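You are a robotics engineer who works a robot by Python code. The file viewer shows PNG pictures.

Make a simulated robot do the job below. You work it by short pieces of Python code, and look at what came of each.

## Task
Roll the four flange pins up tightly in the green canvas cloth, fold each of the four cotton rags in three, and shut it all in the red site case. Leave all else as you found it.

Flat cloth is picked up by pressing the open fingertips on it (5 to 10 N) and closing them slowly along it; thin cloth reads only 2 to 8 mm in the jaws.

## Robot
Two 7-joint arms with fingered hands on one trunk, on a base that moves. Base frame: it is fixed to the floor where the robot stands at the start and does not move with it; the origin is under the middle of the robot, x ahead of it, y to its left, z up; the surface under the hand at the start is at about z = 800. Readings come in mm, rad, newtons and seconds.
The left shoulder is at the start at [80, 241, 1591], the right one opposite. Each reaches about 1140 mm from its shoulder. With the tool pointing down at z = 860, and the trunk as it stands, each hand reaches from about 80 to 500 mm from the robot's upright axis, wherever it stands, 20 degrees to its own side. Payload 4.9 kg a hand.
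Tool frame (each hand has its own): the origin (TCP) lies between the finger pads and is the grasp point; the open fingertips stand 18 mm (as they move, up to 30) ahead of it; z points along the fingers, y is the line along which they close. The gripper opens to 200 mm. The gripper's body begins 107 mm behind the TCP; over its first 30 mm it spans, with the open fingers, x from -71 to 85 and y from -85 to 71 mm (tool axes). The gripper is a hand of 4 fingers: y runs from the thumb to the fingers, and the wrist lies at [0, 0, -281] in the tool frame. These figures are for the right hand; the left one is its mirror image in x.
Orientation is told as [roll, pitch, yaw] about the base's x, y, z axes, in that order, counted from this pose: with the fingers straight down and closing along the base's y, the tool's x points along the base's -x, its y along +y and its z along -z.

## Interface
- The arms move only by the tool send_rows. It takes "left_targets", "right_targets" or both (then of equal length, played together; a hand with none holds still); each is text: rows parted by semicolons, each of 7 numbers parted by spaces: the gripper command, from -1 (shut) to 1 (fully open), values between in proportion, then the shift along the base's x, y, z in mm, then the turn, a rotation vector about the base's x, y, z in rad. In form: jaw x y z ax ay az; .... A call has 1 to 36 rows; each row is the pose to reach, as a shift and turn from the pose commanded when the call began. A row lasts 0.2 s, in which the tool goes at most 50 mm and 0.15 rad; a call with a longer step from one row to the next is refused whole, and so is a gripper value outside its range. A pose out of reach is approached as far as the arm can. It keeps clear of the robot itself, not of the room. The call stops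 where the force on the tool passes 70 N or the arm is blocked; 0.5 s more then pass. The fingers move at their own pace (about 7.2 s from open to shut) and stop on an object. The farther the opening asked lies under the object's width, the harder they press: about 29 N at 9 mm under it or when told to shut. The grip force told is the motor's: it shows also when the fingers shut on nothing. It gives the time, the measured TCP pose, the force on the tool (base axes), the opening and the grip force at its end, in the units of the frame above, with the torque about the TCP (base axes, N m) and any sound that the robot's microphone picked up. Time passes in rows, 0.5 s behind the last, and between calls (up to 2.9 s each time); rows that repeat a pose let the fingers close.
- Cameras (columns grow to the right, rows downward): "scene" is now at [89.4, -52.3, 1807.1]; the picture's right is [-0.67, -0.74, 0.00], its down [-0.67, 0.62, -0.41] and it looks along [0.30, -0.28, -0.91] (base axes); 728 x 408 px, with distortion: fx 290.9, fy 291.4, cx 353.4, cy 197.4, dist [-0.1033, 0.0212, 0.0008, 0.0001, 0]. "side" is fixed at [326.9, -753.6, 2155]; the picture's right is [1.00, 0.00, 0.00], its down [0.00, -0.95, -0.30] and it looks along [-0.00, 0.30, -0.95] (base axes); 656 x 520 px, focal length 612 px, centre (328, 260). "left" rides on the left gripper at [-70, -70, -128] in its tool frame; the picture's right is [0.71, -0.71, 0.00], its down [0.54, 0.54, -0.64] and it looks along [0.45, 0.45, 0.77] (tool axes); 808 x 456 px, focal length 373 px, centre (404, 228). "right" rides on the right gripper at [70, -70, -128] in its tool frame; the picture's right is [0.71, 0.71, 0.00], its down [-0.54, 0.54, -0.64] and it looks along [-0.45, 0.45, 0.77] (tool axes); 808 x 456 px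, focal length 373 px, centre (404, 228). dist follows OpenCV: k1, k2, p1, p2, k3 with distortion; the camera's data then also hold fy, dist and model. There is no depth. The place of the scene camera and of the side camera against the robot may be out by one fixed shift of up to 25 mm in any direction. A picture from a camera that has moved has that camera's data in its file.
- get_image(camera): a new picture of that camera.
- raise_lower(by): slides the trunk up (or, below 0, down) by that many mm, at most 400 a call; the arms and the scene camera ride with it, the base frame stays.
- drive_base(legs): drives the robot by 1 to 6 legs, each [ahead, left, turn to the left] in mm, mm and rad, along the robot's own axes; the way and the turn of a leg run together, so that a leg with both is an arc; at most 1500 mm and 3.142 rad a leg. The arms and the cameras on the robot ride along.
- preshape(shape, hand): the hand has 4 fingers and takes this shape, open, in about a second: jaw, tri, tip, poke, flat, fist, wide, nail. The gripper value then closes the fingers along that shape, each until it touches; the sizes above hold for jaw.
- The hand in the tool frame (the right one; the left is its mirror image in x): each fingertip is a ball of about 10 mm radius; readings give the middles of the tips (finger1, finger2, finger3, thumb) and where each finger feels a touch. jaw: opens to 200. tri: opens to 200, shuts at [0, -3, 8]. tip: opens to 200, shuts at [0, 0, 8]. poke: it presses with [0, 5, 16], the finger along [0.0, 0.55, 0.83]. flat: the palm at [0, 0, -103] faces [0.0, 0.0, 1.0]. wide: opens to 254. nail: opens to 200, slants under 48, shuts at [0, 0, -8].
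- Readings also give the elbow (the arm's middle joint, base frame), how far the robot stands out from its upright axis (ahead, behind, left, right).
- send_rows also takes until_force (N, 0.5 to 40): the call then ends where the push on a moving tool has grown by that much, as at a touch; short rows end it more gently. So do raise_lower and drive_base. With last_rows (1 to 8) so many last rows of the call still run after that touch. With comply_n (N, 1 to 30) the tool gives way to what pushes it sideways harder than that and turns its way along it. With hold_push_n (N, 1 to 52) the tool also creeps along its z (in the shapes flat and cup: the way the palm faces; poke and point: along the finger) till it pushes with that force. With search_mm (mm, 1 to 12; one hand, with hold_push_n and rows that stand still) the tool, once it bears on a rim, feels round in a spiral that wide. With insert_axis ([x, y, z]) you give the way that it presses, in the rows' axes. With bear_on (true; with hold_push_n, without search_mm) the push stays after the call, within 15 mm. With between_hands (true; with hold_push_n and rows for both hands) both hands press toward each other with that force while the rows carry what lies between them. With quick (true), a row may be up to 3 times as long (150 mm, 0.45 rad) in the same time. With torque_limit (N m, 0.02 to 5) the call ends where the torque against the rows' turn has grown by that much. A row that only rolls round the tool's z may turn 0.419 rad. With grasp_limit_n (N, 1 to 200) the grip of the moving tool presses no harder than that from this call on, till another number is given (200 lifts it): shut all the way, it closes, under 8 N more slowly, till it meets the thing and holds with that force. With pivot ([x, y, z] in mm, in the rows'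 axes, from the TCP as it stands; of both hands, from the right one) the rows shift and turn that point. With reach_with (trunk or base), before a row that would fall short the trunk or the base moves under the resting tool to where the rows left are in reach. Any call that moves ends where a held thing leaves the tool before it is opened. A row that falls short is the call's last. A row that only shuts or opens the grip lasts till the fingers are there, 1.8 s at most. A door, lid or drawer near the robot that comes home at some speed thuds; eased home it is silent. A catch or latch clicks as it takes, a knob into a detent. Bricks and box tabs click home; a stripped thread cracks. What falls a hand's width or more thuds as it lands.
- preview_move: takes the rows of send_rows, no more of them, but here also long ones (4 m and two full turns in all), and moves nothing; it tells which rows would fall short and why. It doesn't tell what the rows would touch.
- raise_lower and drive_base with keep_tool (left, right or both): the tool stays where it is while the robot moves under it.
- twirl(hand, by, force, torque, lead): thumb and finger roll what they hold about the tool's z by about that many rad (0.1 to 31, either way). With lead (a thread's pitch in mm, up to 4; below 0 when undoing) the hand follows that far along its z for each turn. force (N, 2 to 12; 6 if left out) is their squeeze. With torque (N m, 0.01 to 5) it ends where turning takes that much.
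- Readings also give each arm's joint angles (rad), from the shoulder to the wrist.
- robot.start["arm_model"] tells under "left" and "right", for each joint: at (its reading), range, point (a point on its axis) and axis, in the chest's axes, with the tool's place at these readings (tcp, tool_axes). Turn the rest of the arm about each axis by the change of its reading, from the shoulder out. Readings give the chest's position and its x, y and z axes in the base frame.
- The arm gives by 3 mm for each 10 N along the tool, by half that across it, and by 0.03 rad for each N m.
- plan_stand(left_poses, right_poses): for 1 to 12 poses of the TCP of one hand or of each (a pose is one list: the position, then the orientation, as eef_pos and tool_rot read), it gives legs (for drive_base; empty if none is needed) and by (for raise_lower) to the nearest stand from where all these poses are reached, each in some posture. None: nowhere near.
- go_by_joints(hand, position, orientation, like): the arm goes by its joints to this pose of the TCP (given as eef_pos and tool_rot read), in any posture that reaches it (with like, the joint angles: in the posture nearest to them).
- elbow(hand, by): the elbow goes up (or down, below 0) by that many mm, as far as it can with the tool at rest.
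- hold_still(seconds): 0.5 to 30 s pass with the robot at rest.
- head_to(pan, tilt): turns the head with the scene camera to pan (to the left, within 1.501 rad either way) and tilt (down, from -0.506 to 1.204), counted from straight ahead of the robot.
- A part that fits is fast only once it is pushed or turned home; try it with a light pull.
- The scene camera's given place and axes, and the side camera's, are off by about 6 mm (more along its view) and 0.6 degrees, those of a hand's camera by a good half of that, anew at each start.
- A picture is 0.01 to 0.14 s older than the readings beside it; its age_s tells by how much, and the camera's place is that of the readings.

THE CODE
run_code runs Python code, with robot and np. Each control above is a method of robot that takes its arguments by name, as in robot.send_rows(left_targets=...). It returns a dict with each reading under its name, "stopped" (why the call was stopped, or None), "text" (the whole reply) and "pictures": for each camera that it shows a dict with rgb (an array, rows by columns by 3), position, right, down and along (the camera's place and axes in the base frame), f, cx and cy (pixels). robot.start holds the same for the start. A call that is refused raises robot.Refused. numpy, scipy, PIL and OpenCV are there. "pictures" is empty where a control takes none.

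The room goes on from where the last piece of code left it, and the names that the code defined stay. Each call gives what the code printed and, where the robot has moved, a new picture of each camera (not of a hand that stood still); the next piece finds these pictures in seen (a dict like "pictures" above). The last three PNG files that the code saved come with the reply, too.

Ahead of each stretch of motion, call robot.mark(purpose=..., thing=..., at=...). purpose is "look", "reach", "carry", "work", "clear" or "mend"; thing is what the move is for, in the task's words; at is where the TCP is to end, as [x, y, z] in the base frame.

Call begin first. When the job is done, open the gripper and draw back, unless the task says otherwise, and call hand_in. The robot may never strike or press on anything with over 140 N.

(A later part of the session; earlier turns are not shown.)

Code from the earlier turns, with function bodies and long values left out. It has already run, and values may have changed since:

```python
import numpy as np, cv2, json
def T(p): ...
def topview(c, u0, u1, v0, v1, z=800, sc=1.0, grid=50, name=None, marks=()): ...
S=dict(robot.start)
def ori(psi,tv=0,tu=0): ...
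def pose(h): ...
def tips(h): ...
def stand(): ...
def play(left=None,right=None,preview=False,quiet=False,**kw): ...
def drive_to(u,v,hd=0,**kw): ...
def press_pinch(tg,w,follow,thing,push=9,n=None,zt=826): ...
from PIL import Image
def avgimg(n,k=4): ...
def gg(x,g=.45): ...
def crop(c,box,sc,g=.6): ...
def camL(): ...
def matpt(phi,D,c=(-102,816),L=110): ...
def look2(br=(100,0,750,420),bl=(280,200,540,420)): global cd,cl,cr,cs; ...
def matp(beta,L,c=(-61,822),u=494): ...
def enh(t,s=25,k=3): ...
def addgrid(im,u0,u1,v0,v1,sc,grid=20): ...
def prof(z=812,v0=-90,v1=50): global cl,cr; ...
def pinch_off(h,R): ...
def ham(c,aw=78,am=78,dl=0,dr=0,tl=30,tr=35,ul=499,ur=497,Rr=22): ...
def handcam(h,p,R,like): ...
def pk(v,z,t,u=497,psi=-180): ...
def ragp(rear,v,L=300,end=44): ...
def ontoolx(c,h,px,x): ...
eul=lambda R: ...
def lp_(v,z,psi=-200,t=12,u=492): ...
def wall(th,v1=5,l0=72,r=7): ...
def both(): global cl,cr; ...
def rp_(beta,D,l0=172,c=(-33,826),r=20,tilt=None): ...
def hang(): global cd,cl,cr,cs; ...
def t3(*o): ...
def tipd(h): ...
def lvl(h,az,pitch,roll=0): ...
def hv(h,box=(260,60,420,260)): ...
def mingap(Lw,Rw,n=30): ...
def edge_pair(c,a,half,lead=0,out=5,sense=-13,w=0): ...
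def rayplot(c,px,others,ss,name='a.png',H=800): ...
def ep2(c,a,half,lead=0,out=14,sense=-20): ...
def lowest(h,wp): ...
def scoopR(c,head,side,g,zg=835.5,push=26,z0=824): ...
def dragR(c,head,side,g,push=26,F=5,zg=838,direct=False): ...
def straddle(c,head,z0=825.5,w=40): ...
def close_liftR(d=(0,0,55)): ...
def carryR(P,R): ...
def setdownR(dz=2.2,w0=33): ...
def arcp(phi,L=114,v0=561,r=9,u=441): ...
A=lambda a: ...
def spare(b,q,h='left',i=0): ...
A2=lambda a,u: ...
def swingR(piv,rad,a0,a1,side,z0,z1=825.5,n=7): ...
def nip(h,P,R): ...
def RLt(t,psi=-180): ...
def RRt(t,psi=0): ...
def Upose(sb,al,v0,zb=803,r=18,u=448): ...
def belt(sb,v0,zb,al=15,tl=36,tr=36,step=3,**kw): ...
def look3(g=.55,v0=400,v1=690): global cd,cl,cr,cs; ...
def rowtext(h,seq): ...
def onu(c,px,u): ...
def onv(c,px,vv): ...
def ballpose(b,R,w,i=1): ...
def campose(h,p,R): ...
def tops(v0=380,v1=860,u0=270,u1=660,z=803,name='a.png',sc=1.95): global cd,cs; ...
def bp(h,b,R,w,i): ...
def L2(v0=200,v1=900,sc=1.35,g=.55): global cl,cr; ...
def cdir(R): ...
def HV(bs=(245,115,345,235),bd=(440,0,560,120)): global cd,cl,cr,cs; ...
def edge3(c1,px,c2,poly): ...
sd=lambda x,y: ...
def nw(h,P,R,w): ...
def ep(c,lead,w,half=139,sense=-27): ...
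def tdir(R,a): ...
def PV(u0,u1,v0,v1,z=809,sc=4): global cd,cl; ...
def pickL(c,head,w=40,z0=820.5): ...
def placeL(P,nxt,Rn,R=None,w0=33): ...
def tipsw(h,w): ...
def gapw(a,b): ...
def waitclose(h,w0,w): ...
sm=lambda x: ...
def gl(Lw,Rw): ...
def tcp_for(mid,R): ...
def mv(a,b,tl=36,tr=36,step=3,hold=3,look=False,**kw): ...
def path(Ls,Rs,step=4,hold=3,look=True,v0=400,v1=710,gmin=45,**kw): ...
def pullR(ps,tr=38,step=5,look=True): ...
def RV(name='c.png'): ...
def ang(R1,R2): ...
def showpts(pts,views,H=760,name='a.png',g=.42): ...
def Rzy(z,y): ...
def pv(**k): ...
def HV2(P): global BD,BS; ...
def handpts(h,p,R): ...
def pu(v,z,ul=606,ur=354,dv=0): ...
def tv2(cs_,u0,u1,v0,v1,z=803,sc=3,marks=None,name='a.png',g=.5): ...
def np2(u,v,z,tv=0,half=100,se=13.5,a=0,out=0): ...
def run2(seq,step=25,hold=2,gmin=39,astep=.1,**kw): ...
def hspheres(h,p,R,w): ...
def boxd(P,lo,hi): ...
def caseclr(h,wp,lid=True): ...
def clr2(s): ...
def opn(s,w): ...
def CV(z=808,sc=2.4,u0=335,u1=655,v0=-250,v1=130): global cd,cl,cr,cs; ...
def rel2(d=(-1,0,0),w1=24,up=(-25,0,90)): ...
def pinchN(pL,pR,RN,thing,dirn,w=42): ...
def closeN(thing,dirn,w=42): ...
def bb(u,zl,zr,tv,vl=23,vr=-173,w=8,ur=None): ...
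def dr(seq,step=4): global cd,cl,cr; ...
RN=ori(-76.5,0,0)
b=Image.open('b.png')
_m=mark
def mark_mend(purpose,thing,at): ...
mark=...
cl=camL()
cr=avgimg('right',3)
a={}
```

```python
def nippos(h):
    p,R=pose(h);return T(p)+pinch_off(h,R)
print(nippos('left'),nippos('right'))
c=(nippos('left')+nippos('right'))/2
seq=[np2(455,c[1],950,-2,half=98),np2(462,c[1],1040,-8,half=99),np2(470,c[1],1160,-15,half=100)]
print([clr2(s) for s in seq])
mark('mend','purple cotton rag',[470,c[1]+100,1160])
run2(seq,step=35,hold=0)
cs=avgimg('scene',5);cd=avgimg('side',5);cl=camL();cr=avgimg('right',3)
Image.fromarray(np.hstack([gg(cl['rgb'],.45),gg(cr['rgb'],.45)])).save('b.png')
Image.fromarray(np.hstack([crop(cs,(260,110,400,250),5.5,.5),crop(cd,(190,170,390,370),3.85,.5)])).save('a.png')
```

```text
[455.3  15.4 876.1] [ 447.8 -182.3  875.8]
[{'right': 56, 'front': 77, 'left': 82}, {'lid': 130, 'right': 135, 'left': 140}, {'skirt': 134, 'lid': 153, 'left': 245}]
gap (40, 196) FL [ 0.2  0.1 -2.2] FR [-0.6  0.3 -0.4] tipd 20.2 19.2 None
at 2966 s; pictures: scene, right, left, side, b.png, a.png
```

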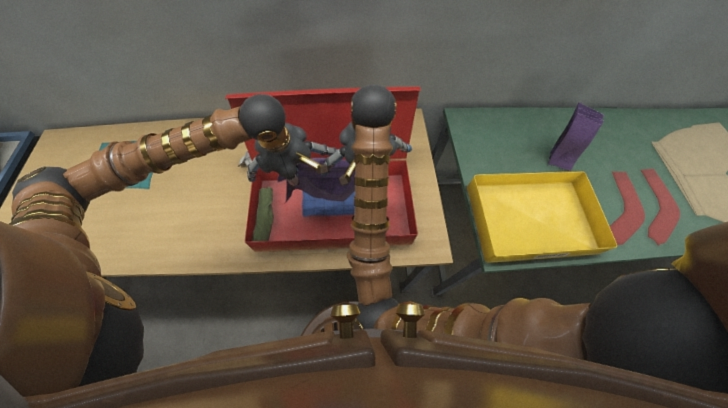

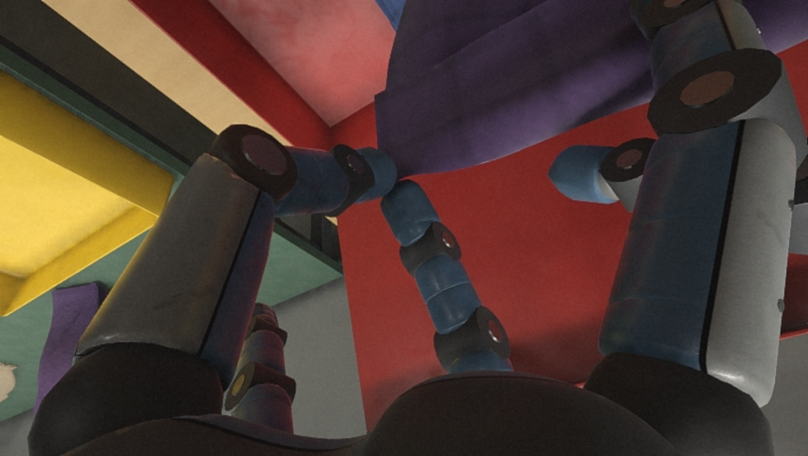

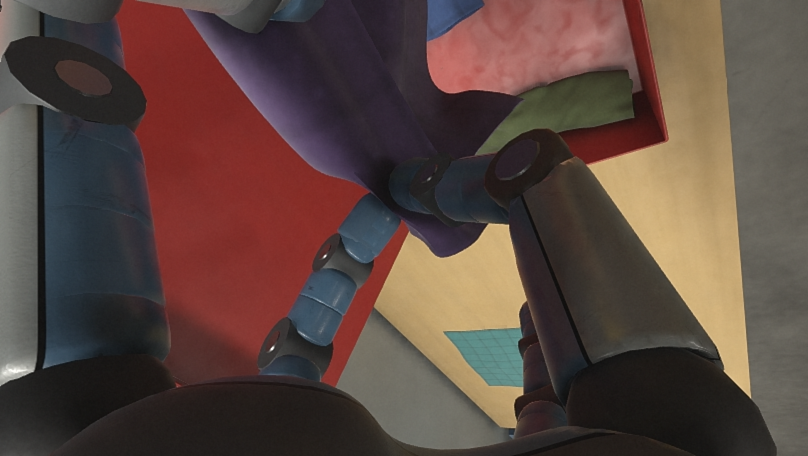

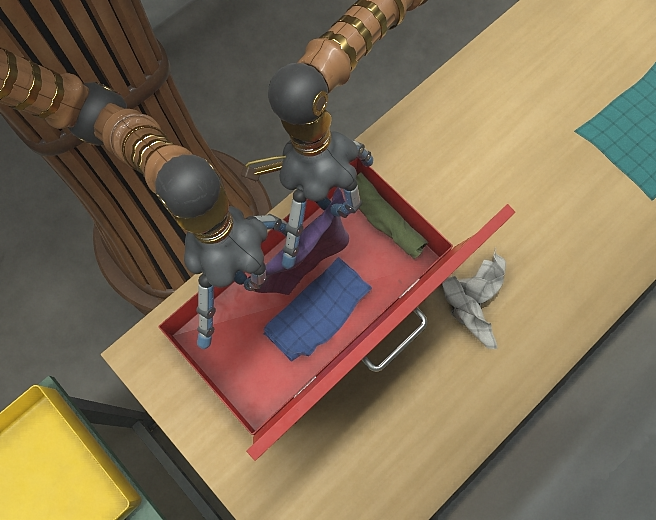

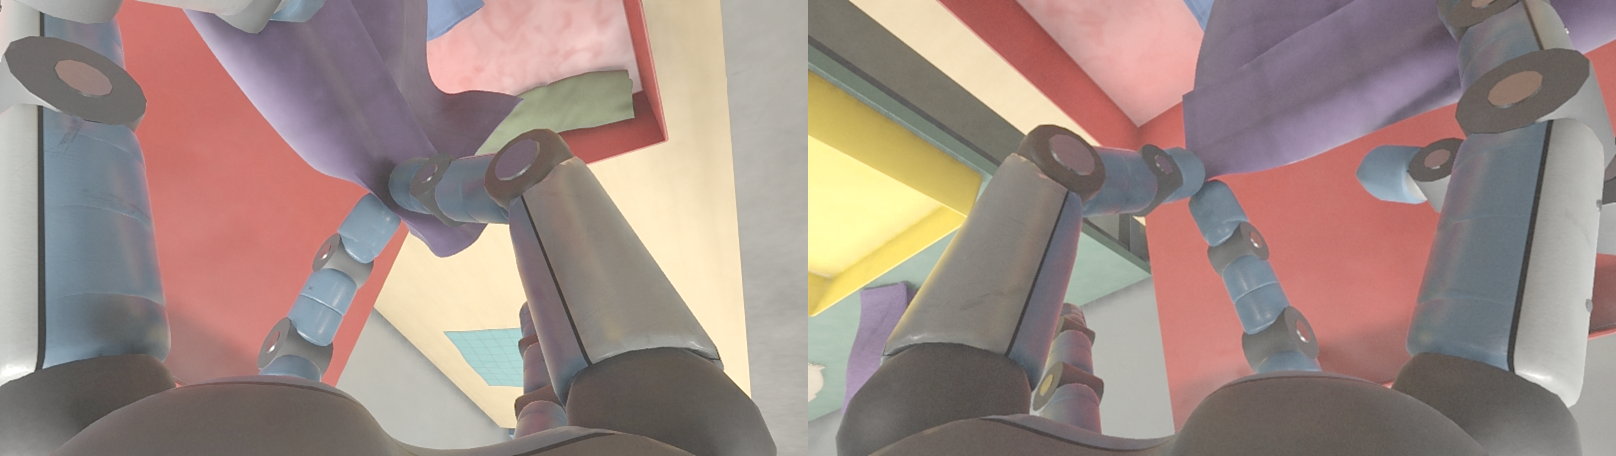

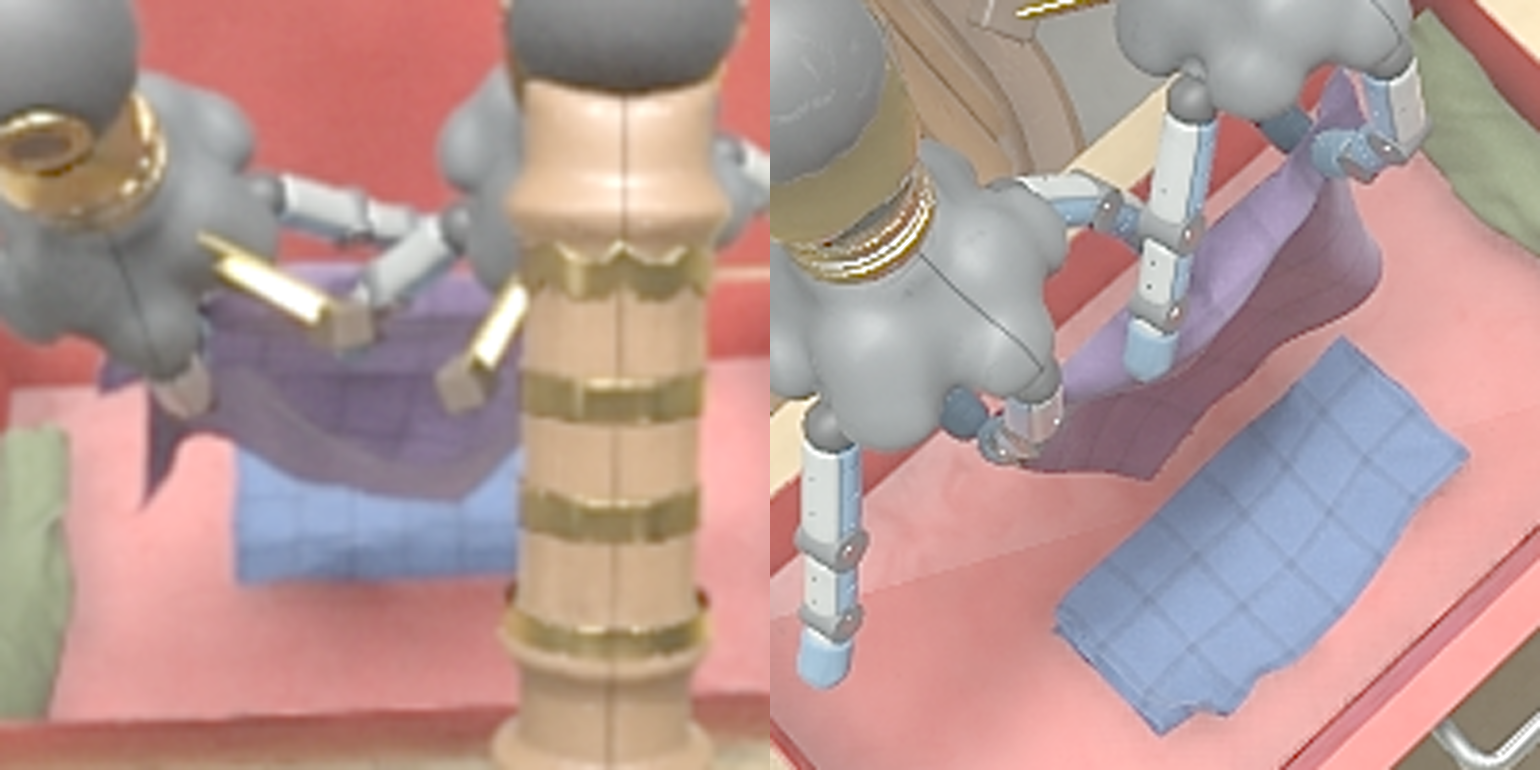

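```python
seq=[np2(500,c[1],1195,-18,half=101)]
print(clr2(seq[0]))
mark('mend','purple cotton rag',[500,610,1200])
run2(seq,step=35,hold=0)
drive_to(-60,462,0)
print(stand(),nippos('left'),nippos('right'),tipd('left'),tipd('right'))
```

```text
{'skirt': 119, 'lid': 137, 'left': 276}
gap (41, 200) FL [-0.9  0.8 -0.8] FR [-0.2  1.4 -0.4] tipd 20.2 19.2 None
left T [ 490.7  646.7 1197.6] psi,tv,tu [-72.  -18.1   1.7] F [-1.5  0.7 -0.8] w 19.7 g 20.4 q [0.98, 1.16, -1.73, 2.32, 0.84, -1.68, 1.57]
right T [ 511.1  448.3 1203.6] psi,tv,tu [-72.7 -18.2   1.5] F [ 0.3  0.8 -1. ] w 8.8 g 20.1 q [-1.46, 0.59, 1.22, 2.17, -0.64, -1.94, -0.44]
t 2971.6 stand [ -70.3  455.3    1.6 1600.5]
(np.float64(-70.26824622866832), np.float64(455.30344120371774), np.float64(1.5936299641780411), 1600.5) [ 490.9  645.9 1194.4] [ 504.8  444.8 1194.6] 19.9 19.2
at 2972 s; pictures: scene, right, left, side
```

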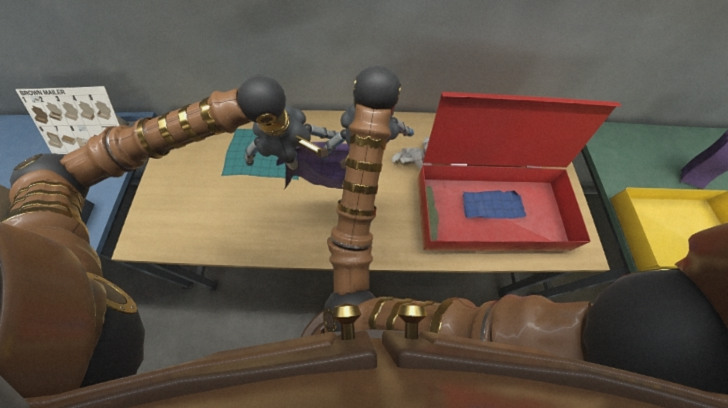

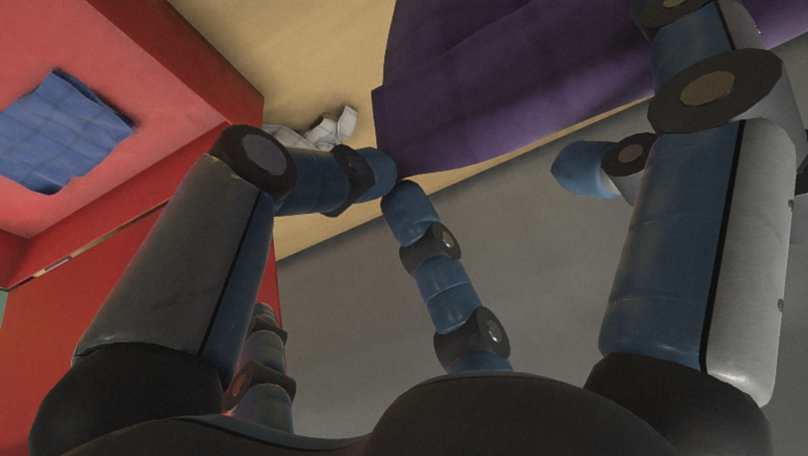

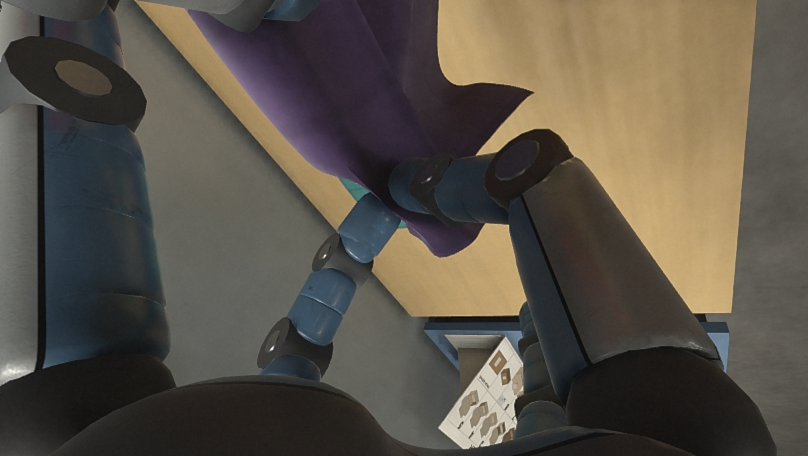

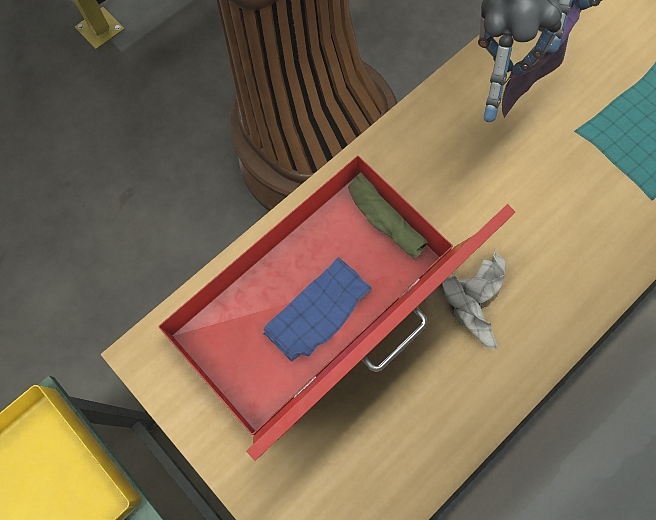

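```python
vc=528
seq=[np2(600,vc,1130,-22,101),np2(632,vc,1068,-22,101),np2(596,vc,1022,-17,101),np2(545,vc,975,-12,101),np2(487,vc,925,-6,101),np2(436,vc,882,-2,101),np2(392,vc,846,0,101),np2(362,vc,824,0,101)]
print([clr2(s) for s in seq[:3]],clr2(seq[-1]),lowest('left',seq[-1][0]))
mark('mend','purple cotton rag',[362,vc+100,832])
run2(seq,step=24,hold=1)
L2(300,760,sc=2.0,g=.45)
```

```text
[{'skirt': 76, 'lid': 84, 'back': 241}, {'lid': 70, 'skirt': 70, 'back': 185}, {'skirt': 71, 'lid': 77, 'back': 141}] {'left': 76, 'floor': 78, 'roll': 81} [827, 824, 821, 824]
gap (40, 201) FL [-0.9  0.9 -2.3] FR [-0.6  1.7 -0.3] tipd 20.0 19.2 None
[[371.18452204136105, 631.7582717235304, 825.7], [352.01145271452367, 626.8061597914063, 823.2]] [[370.9805826994715, 428.0376819165041, 824.1003305995271], [352.05916507830307, 424.58698903225064, 824.7427275359294]] [-0.9  0.9 -2.3] [-0.6  1.7 -0.3]
at 2979 s; pictures: scene, right, left, side, a.png, b.png
```

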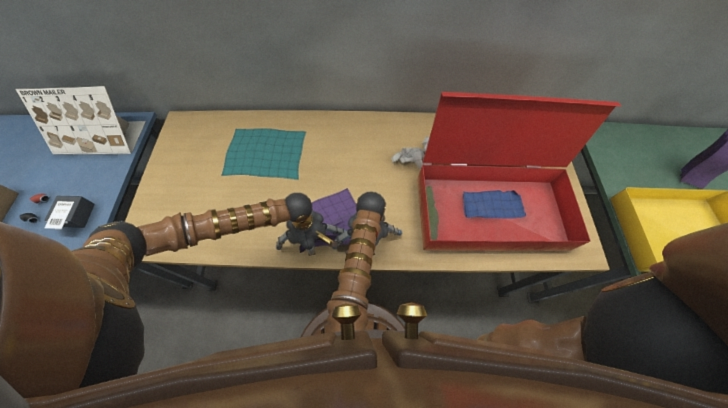

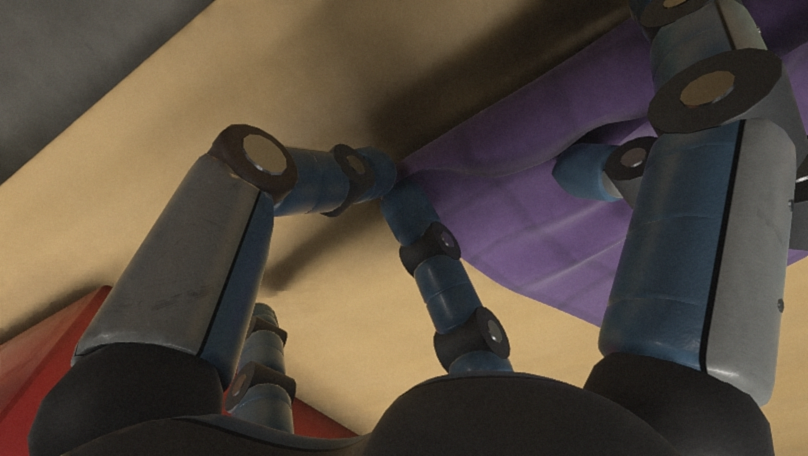

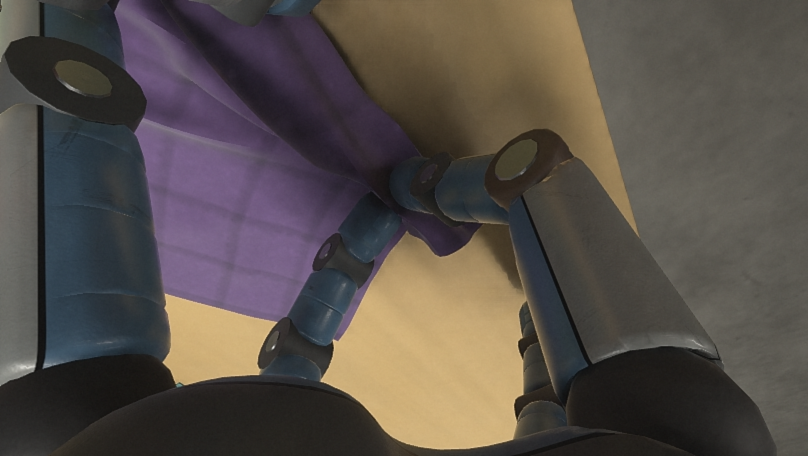

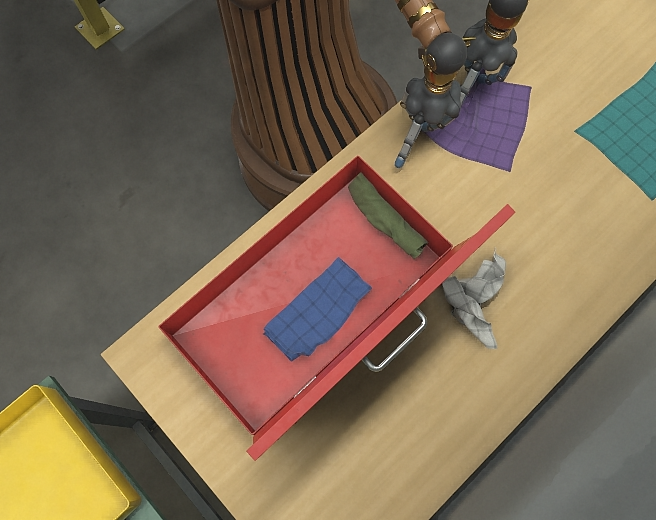

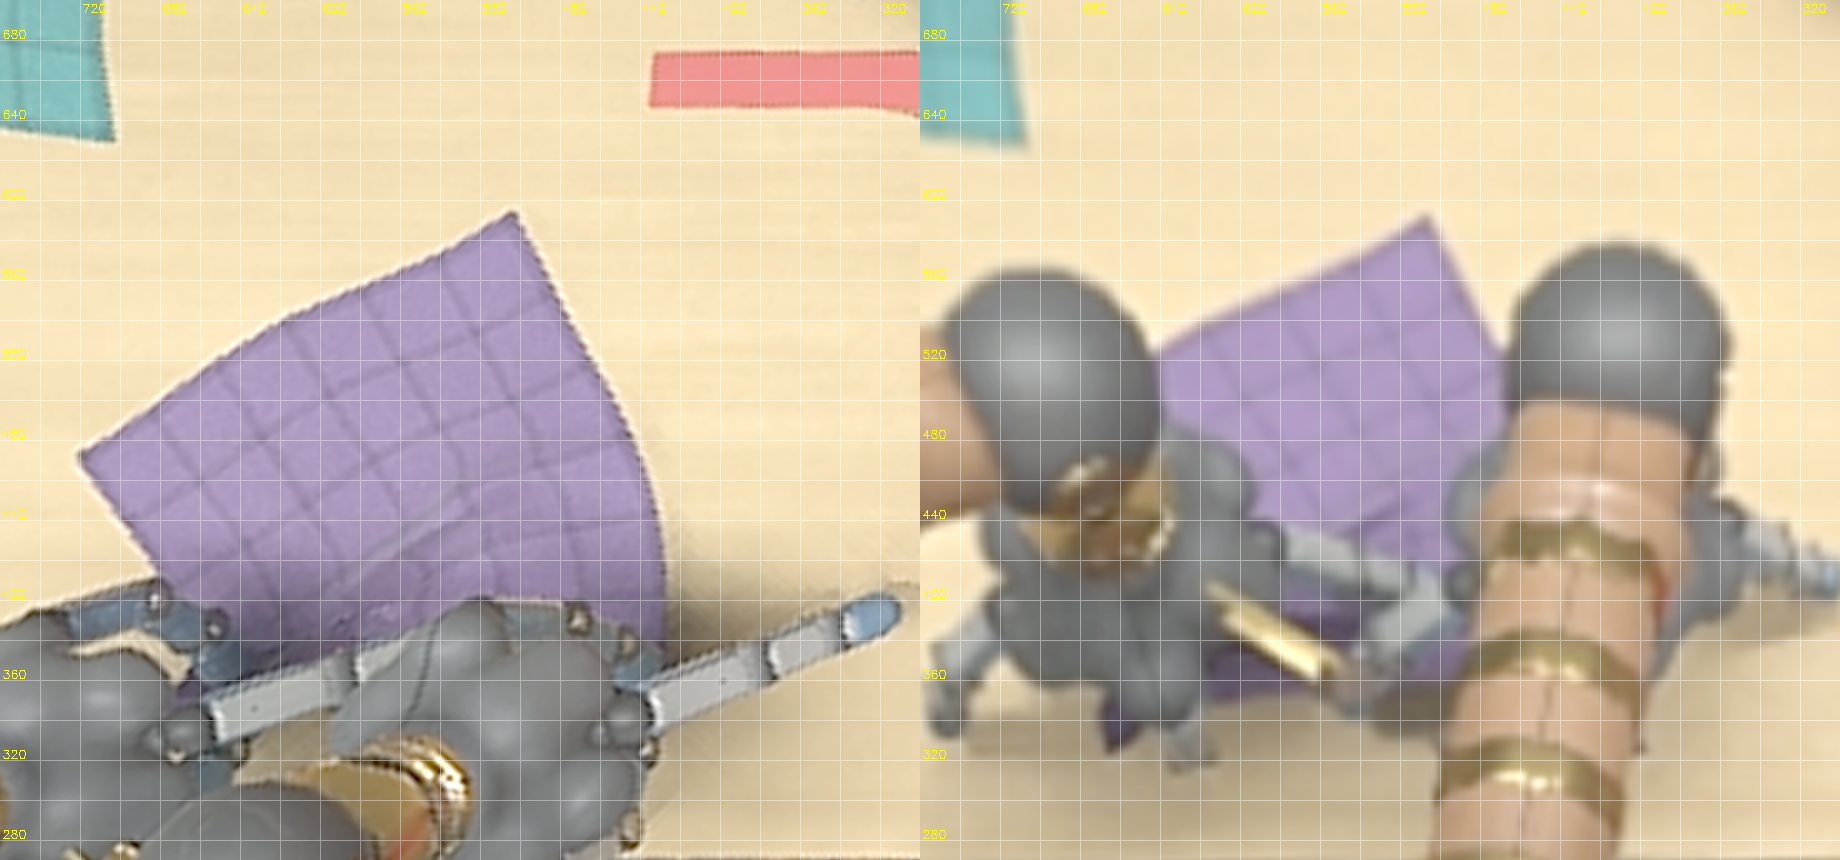

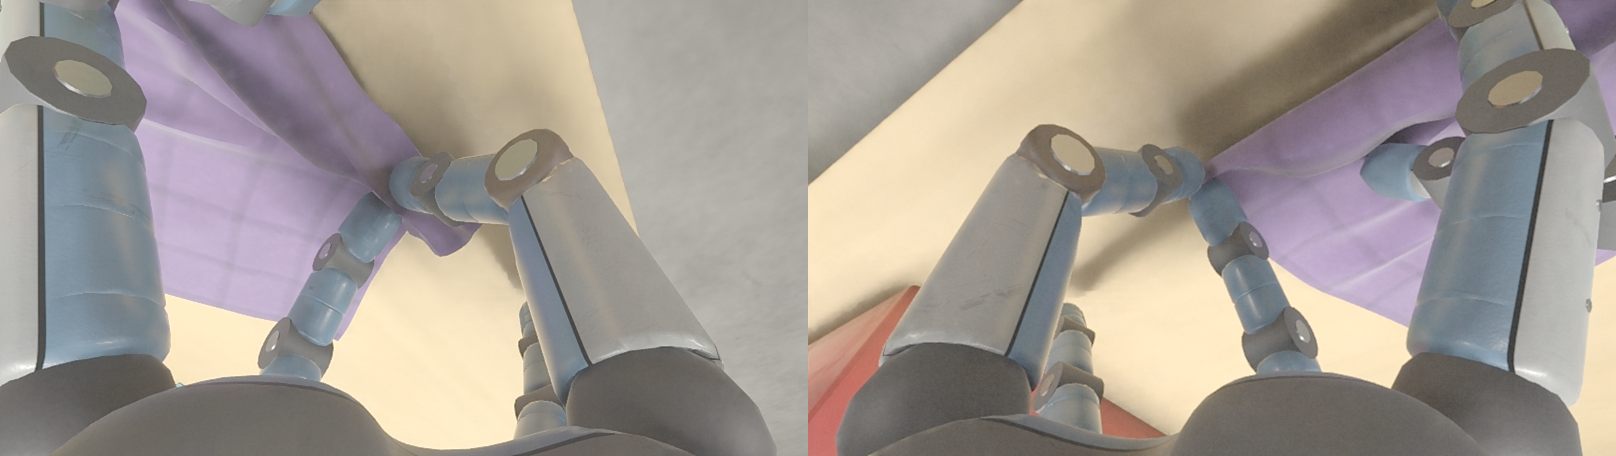

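```python
mark('mend','purple cotton rag',[453,683,850])
a={}
for h in ('left','right'):
    p,R=pose(h);p=T(p)
    a[h]=[(p+[0,0,z],R,w) for z,w in ((0,6),(0,12),(1,18),(4,24),(12,27),(26,30),(42,33))]
play(**a,quiet=True)
RP=ori(-48.2,0,0)
PL=np.array([453.,683]);PR=np.array([551.,502])
hov=((np.r_[PL,852],RP,42),(np.r_[PR,852],RP,42))
mid=((np.array([408.,655,880]),ori(-62,0,0),38),(np.array([455.,455,880]),ori(-62,0,0),38))
run2([mid,hov],step=30,hold=0)
L2(380,800,sc=2.2,g=.45)
```

```text
gap (40, 200) FL [-0.1  1.5 -0.1] FR [-0.8  0.3  0.6] tipd 62.5 59.8 None
[[476.0154034719312, 703.0467054394942, 844.4006155995949], [429.5588182389591, 661.2367122740794, 844.6010151993283]] [[572.9446989475655, 521.4106454530474, 843.8922952470555], [527.9044231504287, 482.07259706760993, 844.2108942784872]] [-0.1  1.5 -0.1] [-0.8  0.3  0.6]
at 2983 s; pictures: scene, right, left, side, a.png, b.png
```

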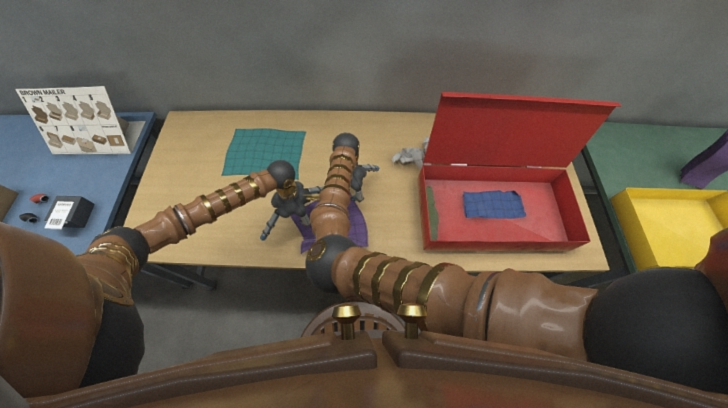

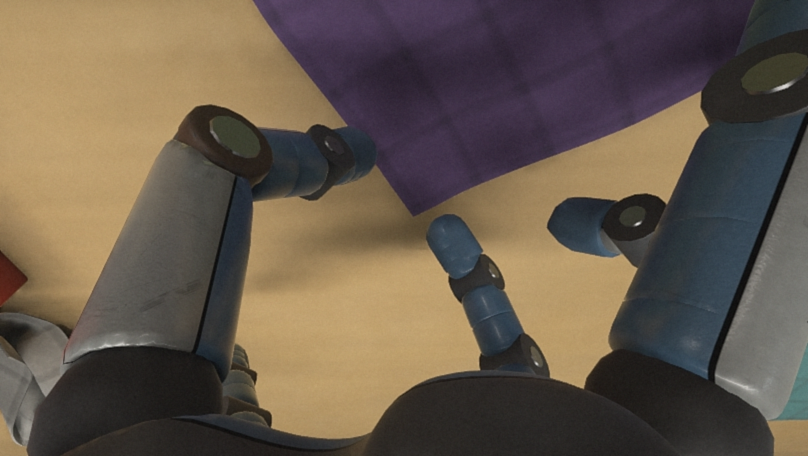

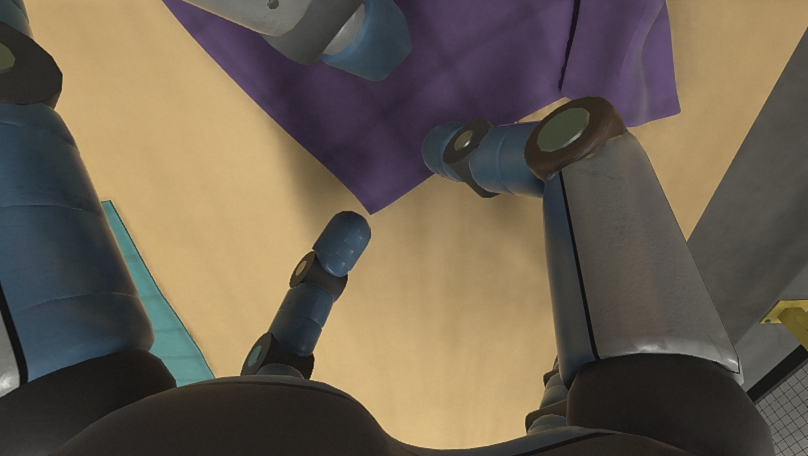

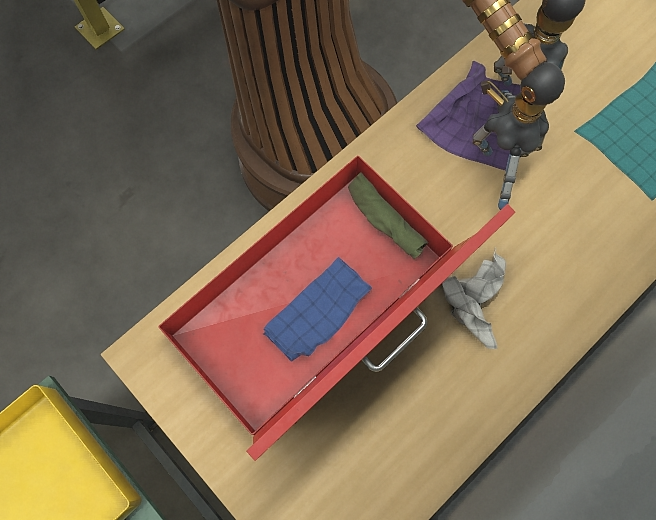

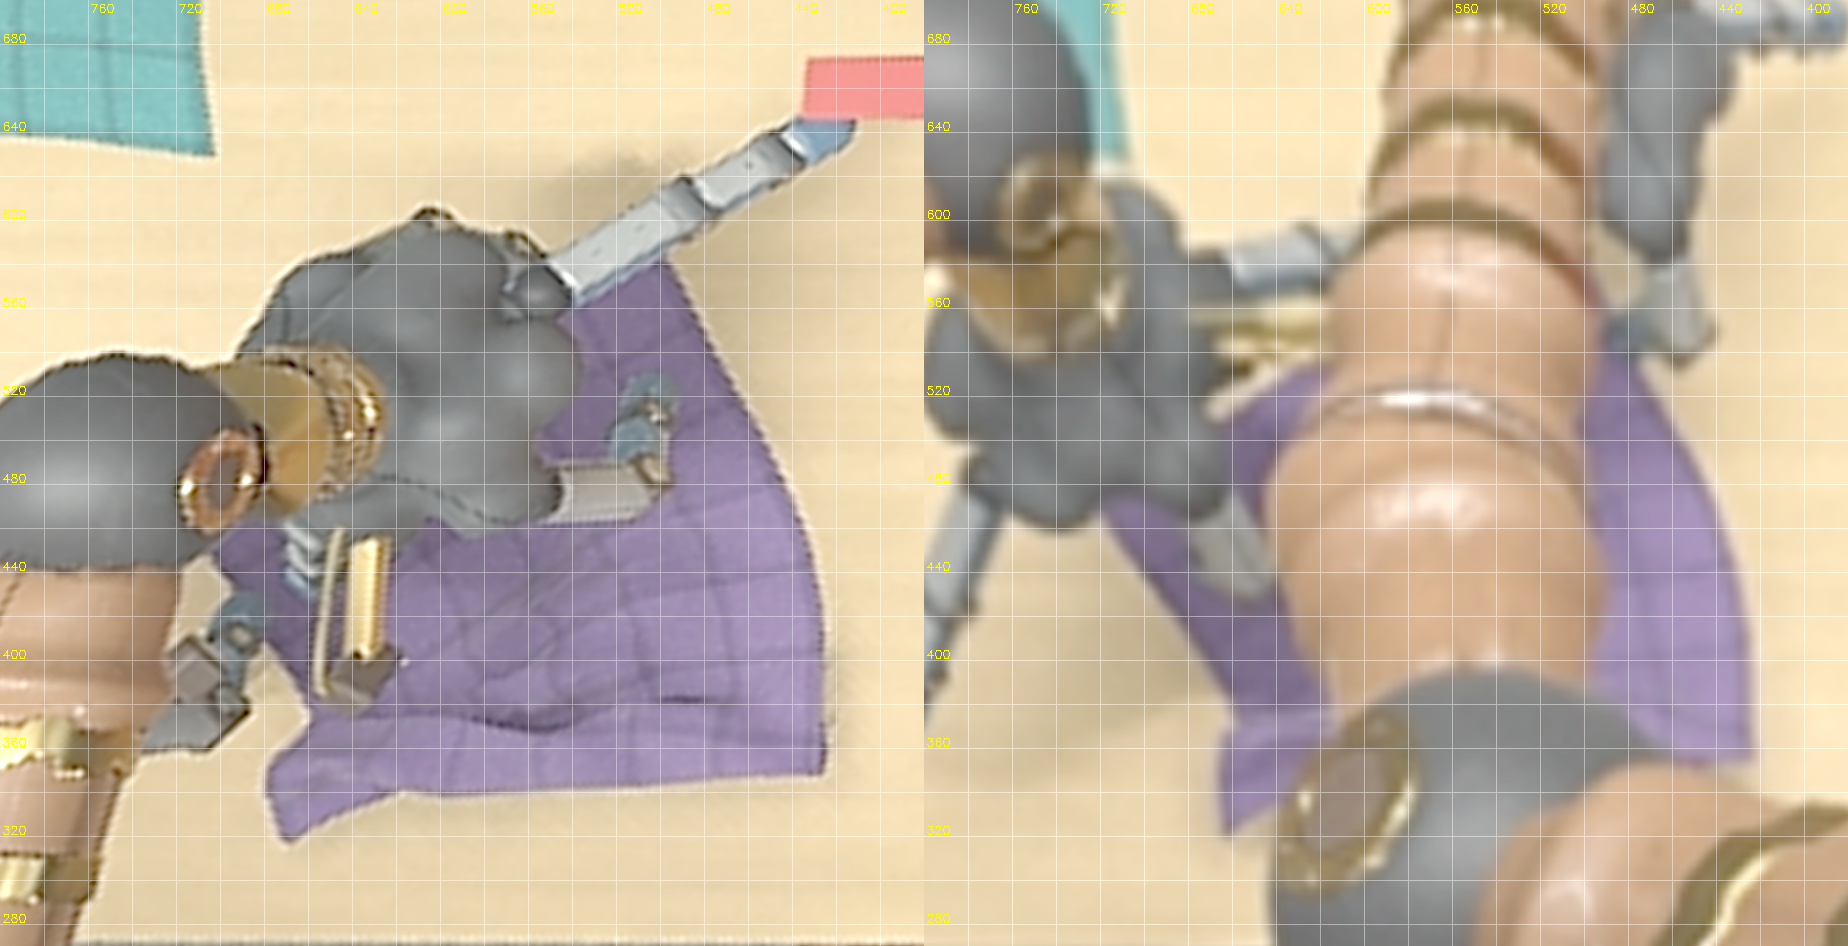

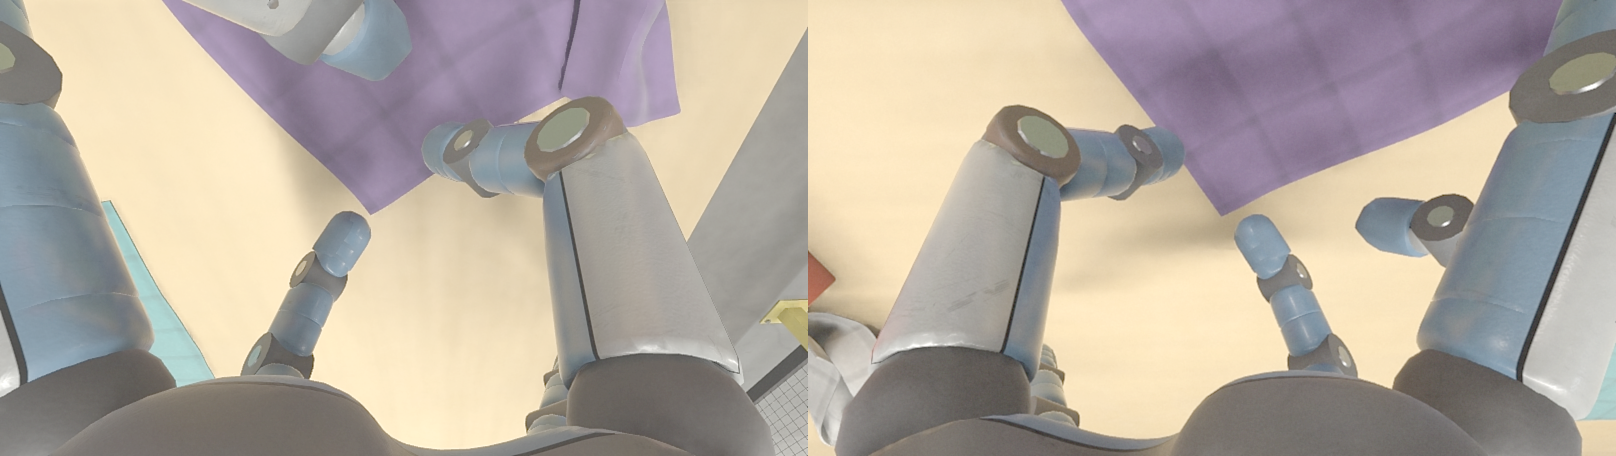

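```python
def HT(sc=3.6,z=802,r=120,g=.42):
    global cl,cr
    cl=camL();cr=avgimg('right',4);ims=[]
    for h,c_ in (('left',cl),('right',cr)):
        p=T(pose(h)[0]);t=tips(h)
        u0=int(p[0]-r);v0=int(p[1]-r)
        im=gg(topview(c_,u0,u0+2*r,v0,v0+2*r,z=z,sc=sc,grid=20),g).copy()
        for m in (t[1],t[3]): cv2.circle(im,(int((v0+2*r-m[1])*sc),int((u0+2*r-m[0])*sc)),int(10*sc),(255,0,0),2)
        ims.append(im)
    Image.fromarray(np.hstack(ims)).save('a.png')
HT()
```

```text
at 2983 s; pictures: a.png
```

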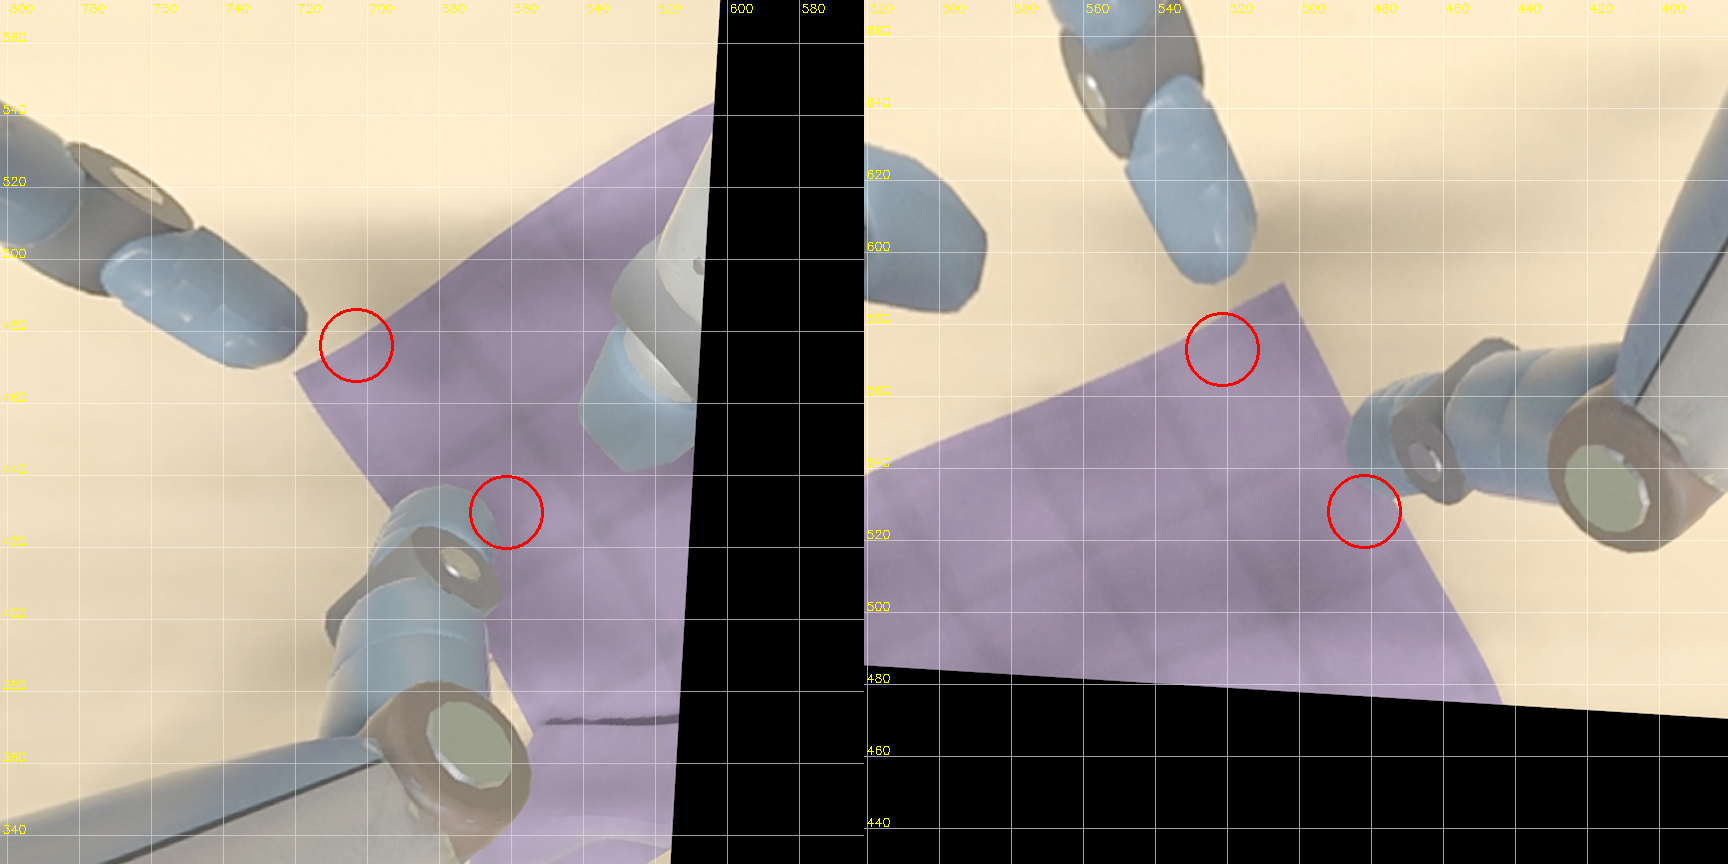

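```python
def lift1(zs=(1,4,10,20,33,48,62),lim=20,R=None,dxy=(0,0),hands=('left','right')):
    a={}
    for h in hands:
        p,R_=pose(h);p=T(p);a[h]=[(p+[dxy[0]*z/zs[-1],dxy[1]*z/zs[-1],z],R if R is not None else R_,0) for z in zs]
    r=play(**a,grasp_limit_n=lim,quiet=True);print('tipd',[tipd(h) for h in hands]);return r
PL=np.array([448.,680]);PR=np.array([548.,503.5])
mark=mark_mend
try:
    r=press_pinch({'left':(PL,RP,(1,0)),'right':(PR,RP,(1,0))},42,0,'purple cotton rag',push=11,zt=826)
finally:
    mark=_m
print(tipd('left'),tipd('right'))
if max(tipd('left'),tipd('right'))<27: lift1(R=RP)
L2(380,800,sc=2.2,g=.45)
```

```text
{'left': (np.float64(818.9), np.float64(12.2)), 'right': (np.float64(819.8), np.float64(12.6))}
  > left_mean force: [-0.18, 2.55, 10.18]
  > right_mean force: [-1.38, 0.94, 11.14]
  > left joints allow a turn about the tool's z of: [5.061, -2.094]
  > right joints allow a turn about the tool's z of: [3.84, -2.443]
left T [448.2 679.6 819.4] psi,tv,tu [-48.2  -0.    0.2] F [-2.3  2.  10.9] w 0.0 g 7.1 q [1.08, 0.75, -2.05, 1.57, 0.69, -1.25, 1.56]
right T [548.6 504.  820.2] psi,tv,tu [-48.1  -0.3  -0.1] F [-1.9 -0.4 11. ] w 0.0 g 7.3 q [-1.17, 0.77, 1.62, 1.08, -0.85, -1.19, -0.78]
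t 2990.6 stand [ -70.2  455.     1.6 1600.8]
left [[-115.6, 0.1, 6.0], [-0.8, 8.7, 8.3], [116.2, 0.5, 5.9], [-0.2, -3.4, 8.1]]
right [[115.4, 0.3, 6.5], [0.9, 9.9, 7.3], [-116.3, 0.1, 5.8], [0.3, -8.3, 8.0]]
12.1 18.2
tipd [12.1, 18.2]
[[454.28638224016635, 684.9838057262359, 868.9158331546225], [444.85141765447383, 677.3837981915445, 869.0928324183568]] [[554.6944401413356, 510.8646989086086, 870.9703328945253], [541.5511688901888, 498.258038620528, 870.3249359626229]] [-2.   1.9 -2. ] [-0.2  0.6 -1.4]
at 2993 s; pictures: scene, right, left, side, a.png, b.png
```

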